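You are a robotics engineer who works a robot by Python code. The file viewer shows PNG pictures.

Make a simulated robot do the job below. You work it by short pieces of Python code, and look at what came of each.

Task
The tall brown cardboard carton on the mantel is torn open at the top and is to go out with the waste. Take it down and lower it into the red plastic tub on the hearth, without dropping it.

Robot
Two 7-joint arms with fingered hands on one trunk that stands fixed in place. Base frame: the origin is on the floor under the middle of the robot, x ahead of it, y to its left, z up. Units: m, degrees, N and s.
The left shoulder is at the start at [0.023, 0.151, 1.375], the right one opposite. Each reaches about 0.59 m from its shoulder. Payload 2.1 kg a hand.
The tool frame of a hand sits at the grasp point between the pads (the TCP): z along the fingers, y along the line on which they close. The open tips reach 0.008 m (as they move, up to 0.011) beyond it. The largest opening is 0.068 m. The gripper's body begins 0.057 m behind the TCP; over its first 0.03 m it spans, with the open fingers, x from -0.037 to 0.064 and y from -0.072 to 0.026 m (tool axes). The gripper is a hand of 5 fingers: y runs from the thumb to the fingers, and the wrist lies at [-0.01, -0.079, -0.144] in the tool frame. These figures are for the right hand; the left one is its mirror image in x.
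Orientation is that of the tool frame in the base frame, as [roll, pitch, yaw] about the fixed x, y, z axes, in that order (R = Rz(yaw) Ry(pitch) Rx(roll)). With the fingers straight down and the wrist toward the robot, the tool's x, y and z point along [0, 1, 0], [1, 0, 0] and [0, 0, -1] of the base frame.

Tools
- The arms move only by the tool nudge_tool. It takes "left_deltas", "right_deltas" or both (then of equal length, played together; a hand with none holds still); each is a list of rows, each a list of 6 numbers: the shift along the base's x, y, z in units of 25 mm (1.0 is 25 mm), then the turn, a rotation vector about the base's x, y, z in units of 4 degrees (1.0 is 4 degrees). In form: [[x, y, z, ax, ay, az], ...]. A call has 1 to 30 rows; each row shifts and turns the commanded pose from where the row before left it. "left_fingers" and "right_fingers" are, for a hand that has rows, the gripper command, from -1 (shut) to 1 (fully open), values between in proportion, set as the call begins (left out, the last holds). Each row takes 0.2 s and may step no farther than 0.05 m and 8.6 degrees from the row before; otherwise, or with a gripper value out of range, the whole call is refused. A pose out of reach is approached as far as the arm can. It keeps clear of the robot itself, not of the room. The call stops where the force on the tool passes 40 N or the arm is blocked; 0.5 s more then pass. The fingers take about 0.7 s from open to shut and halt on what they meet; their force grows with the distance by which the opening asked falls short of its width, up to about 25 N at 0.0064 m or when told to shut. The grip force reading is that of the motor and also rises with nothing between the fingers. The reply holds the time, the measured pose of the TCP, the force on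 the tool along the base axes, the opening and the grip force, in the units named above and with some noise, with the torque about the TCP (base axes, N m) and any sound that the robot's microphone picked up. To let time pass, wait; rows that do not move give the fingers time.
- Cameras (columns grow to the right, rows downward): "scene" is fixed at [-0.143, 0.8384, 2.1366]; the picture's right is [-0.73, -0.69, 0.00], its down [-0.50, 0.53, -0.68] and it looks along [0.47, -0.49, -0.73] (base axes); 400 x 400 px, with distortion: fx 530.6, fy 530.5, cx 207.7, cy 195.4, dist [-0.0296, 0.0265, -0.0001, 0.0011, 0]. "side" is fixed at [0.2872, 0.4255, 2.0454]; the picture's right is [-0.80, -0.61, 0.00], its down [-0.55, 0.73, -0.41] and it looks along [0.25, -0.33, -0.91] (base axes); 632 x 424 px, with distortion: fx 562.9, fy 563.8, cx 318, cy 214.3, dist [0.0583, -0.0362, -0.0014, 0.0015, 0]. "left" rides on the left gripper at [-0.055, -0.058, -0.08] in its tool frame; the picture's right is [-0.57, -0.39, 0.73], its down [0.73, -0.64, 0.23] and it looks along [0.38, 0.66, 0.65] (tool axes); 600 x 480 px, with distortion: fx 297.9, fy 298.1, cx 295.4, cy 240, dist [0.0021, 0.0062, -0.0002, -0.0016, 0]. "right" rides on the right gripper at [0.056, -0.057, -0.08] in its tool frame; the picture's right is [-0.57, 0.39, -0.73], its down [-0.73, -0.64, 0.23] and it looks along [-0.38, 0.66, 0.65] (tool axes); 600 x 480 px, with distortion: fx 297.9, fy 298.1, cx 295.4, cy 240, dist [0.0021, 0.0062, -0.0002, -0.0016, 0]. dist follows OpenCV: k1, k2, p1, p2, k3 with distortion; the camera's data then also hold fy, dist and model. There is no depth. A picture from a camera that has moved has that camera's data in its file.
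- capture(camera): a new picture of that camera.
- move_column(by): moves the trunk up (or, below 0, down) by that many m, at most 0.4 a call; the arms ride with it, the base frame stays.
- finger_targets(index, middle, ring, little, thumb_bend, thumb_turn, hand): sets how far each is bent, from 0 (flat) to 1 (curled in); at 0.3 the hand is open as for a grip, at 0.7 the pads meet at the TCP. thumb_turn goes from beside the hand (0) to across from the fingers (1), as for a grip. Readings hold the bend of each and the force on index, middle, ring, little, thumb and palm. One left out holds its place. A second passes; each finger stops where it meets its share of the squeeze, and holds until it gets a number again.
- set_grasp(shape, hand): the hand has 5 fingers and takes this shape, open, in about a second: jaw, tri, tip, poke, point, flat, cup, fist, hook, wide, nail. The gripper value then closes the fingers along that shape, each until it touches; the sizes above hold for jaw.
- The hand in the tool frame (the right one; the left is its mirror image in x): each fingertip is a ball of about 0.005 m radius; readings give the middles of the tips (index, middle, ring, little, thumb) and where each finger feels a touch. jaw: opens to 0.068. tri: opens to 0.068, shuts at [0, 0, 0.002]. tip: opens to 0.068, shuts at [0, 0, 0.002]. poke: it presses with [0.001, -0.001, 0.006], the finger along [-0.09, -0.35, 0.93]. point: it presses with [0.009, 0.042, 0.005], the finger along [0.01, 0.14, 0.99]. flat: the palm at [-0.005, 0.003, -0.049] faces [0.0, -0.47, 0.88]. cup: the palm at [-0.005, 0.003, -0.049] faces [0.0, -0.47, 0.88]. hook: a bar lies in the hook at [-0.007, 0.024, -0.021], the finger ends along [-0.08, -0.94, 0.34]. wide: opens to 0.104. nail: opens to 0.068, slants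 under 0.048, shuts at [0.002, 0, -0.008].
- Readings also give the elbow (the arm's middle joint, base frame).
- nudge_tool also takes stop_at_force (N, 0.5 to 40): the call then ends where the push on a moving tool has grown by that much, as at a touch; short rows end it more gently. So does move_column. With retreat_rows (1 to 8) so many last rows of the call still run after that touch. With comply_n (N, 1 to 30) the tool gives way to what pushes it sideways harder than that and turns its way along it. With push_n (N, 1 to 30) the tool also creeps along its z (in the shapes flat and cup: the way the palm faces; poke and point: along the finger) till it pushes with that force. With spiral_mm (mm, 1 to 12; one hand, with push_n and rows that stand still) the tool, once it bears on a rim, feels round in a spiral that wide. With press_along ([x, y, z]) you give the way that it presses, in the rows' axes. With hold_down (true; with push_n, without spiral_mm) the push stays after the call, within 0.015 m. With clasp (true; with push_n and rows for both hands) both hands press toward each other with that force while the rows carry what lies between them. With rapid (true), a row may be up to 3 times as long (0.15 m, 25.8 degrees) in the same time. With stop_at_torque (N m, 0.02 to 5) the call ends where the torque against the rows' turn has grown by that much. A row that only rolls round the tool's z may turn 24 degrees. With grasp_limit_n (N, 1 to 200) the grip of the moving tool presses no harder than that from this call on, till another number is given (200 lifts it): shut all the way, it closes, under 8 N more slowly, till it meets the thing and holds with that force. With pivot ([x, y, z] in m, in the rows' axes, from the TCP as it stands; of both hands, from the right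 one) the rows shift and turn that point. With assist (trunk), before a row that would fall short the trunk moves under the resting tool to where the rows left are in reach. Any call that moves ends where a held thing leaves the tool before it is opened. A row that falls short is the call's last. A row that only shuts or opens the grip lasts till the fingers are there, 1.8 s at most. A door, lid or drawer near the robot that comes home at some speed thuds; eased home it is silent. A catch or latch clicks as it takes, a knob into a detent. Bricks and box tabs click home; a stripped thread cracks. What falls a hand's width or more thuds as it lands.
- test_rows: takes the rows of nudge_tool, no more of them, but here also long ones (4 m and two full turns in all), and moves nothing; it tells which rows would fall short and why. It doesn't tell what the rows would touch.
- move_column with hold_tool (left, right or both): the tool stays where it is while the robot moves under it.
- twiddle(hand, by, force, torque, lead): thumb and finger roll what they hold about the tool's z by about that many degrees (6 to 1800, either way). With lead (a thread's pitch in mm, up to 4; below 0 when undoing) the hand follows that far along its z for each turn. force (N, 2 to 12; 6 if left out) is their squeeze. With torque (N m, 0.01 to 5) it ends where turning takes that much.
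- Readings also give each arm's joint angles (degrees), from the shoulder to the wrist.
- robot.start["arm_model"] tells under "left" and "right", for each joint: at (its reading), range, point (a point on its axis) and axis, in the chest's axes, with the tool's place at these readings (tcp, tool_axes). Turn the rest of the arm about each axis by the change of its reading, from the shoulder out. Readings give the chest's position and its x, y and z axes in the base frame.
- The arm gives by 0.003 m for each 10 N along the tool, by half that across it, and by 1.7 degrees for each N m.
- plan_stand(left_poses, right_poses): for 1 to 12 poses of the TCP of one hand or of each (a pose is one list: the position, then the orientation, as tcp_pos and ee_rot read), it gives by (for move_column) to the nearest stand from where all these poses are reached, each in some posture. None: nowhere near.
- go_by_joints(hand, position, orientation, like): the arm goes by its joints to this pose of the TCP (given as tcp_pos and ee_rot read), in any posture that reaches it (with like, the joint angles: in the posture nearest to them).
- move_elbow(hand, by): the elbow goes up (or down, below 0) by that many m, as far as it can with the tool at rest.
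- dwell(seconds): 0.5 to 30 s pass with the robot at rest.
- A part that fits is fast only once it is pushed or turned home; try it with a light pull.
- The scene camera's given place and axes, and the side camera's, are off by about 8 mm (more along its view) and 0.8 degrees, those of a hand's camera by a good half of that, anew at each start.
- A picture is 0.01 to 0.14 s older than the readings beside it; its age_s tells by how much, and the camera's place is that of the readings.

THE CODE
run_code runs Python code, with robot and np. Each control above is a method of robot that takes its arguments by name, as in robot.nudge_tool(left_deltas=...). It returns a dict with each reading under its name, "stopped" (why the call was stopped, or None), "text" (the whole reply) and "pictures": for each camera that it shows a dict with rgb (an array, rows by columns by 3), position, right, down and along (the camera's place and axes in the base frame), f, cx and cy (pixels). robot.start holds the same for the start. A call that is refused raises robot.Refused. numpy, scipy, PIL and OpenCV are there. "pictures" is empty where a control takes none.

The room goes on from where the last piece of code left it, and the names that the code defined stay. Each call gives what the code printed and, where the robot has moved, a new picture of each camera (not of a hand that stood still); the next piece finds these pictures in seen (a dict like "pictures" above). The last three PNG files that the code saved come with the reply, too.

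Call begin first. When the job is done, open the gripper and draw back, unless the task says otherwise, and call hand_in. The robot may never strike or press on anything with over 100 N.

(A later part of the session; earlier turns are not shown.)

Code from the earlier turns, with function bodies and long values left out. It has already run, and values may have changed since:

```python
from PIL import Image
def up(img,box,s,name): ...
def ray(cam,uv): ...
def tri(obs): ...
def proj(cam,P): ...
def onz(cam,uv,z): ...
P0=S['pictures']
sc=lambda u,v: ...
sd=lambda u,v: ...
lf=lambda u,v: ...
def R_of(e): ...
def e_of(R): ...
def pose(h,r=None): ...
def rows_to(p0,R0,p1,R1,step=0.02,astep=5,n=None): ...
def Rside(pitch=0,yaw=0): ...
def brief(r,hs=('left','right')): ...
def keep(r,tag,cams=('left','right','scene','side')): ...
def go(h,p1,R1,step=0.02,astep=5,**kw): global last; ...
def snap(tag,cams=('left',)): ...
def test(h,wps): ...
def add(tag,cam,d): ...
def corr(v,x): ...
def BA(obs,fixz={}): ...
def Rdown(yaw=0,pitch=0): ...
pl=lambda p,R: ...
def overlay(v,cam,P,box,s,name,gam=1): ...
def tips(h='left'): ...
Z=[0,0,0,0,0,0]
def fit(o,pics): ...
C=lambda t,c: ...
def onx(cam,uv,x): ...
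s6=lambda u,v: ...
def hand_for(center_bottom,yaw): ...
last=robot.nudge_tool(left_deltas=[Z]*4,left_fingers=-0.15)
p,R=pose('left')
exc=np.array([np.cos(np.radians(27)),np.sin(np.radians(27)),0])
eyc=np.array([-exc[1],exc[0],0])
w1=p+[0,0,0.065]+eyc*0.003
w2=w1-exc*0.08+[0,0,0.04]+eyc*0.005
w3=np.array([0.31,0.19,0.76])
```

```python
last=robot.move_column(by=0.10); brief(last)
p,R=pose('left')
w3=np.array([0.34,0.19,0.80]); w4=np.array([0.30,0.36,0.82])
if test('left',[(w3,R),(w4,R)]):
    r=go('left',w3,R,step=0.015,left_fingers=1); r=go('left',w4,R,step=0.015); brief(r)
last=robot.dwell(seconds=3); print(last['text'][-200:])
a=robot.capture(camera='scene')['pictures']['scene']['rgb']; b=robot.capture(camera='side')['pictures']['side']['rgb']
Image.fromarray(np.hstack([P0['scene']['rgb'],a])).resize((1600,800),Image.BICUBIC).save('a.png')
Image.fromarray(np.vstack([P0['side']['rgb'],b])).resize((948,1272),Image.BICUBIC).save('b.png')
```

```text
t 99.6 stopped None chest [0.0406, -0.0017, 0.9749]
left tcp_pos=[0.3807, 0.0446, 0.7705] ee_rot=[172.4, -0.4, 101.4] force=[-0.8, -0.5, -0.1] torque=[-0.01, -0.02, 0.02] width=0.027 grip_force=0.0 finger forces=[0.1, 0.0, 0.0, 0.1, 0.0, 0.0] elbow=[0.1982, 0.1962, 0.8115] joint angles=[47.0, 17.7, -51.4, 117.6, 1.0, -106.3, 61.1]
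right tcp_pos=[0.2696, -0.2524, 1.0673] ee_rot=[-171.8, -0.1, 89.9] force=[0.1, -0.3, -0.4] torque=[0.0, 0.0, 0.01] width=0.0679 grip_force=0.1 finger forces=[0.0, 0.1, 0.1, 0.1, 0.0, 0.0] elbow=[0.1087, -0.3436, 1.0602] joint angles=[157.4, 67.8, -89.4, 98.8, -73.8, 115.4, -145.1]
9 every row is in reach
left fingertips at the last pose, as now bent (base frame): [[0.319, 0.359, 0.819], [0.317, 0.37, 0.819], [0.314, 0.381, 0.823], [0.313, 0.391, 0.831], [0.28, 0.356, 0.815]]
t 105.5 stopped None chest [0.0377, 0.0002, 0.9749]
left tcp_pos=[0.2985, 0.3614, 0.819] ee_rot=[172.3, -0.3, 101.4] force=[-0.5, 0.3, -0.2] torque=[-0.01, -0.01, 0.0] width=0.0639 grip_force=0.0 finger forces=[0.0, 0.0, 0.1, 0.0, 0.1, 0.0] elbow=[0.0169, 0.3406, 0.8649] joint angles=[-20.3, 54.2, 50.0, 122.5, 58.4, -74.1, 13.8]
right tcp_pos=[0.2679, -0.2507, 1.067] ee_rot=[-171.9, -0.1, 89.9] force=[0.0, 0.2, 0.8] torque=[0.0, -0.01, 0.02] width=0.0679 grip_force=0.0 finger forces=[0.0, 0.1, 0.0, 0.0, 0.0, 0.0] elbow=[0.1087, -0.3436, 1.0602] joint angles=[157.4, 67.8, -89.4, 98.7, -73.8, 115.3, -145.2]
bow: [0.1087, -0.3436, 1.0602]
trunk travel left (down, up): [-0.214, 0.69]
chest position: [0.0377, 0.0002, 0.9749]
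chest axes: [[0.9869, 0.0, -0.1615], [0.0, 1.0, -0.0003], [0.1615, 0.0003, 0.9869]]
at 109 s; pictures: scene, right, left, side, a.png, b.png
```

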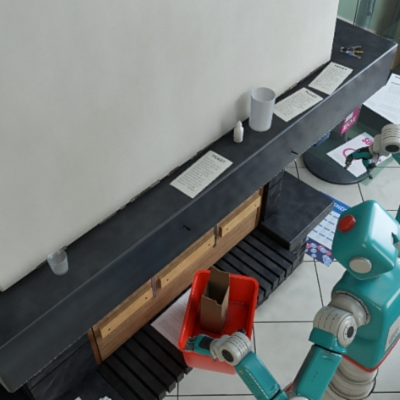

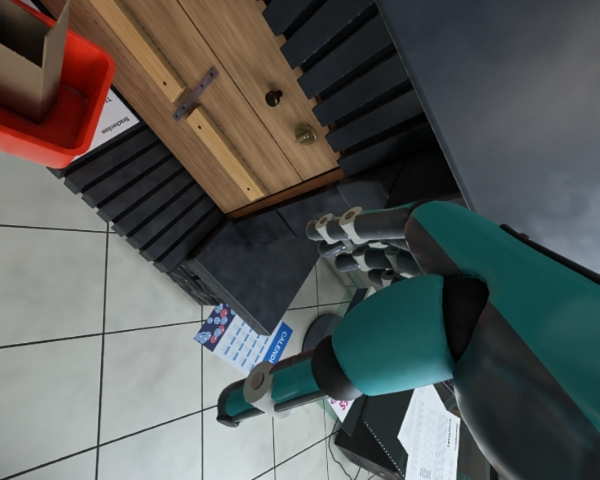

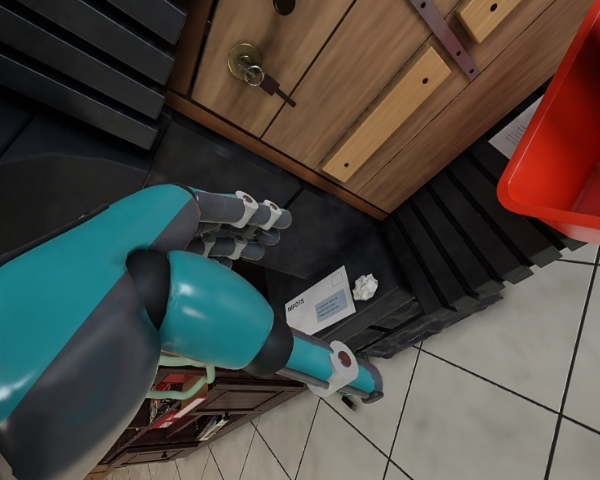

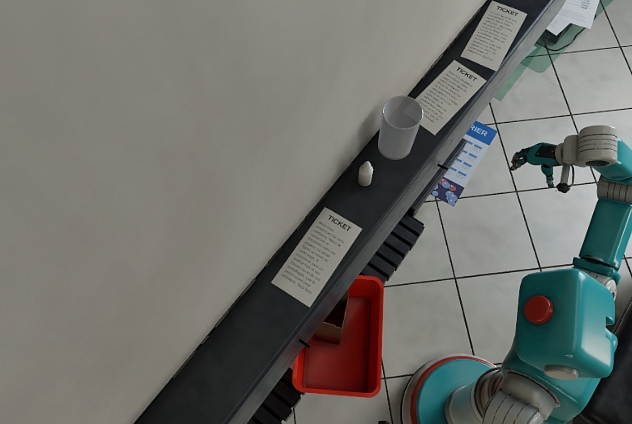

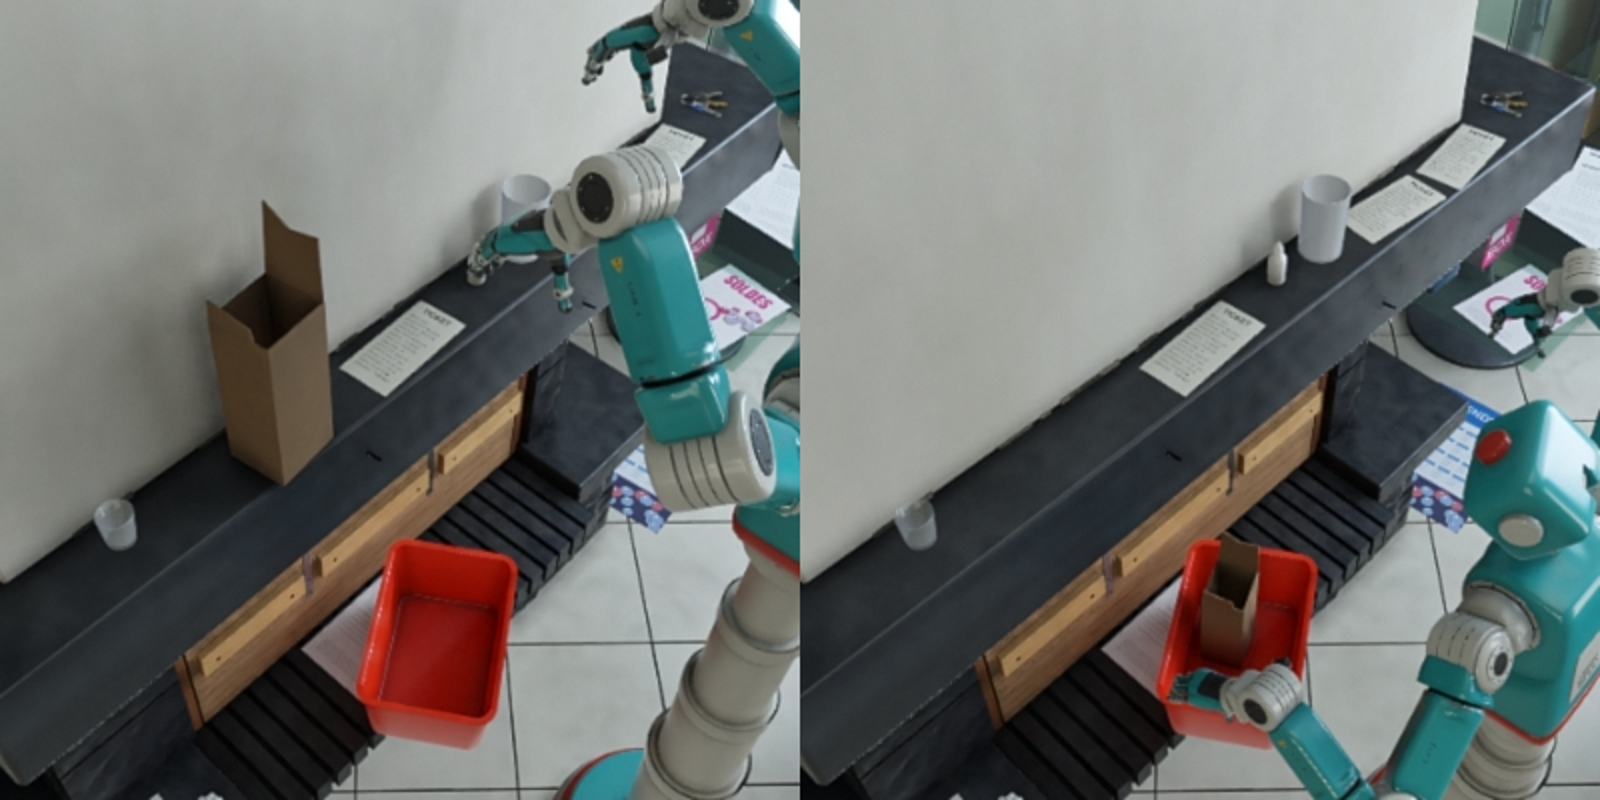

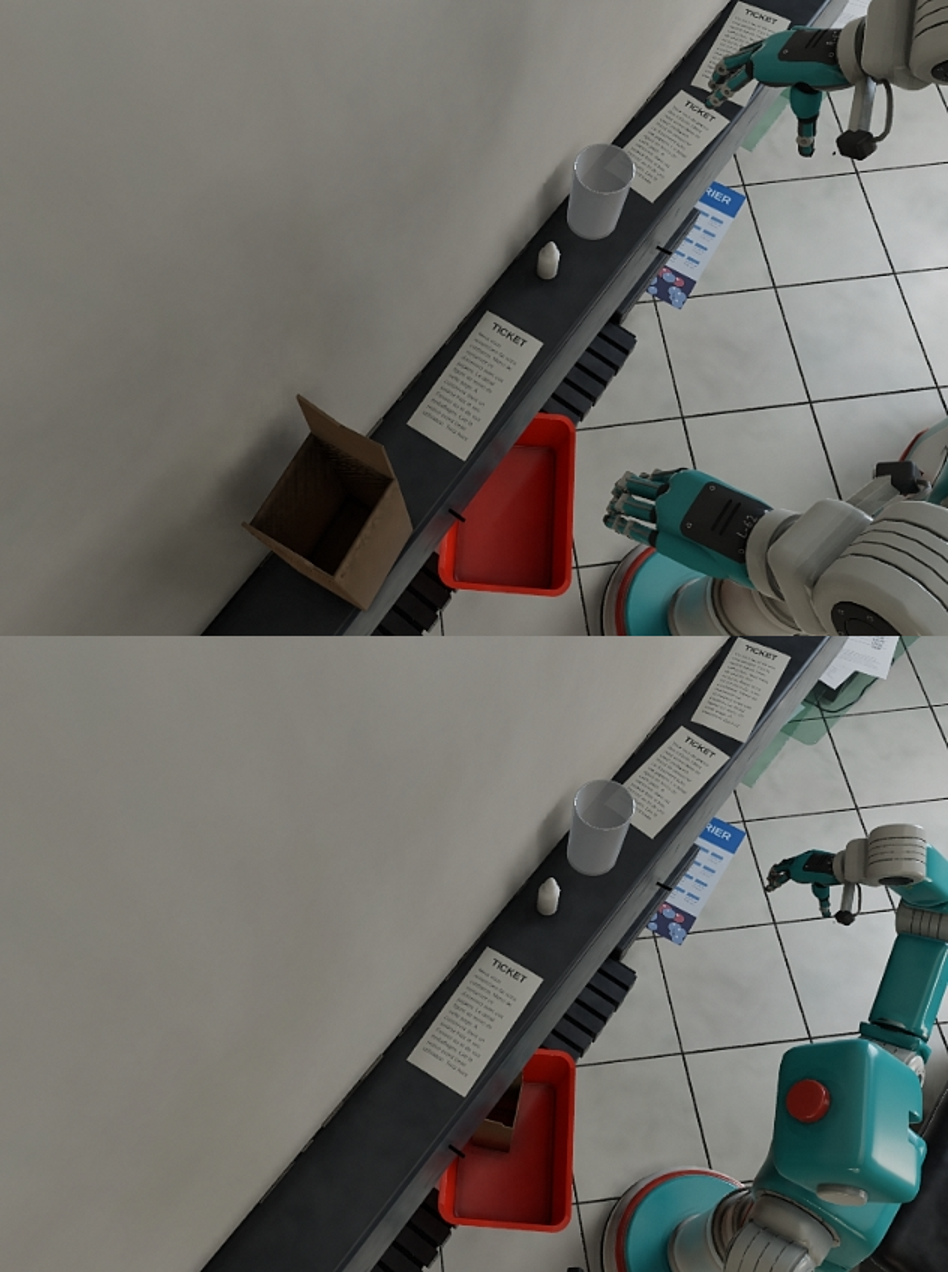

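Request:
hand_in()

```text
Handed in.
```

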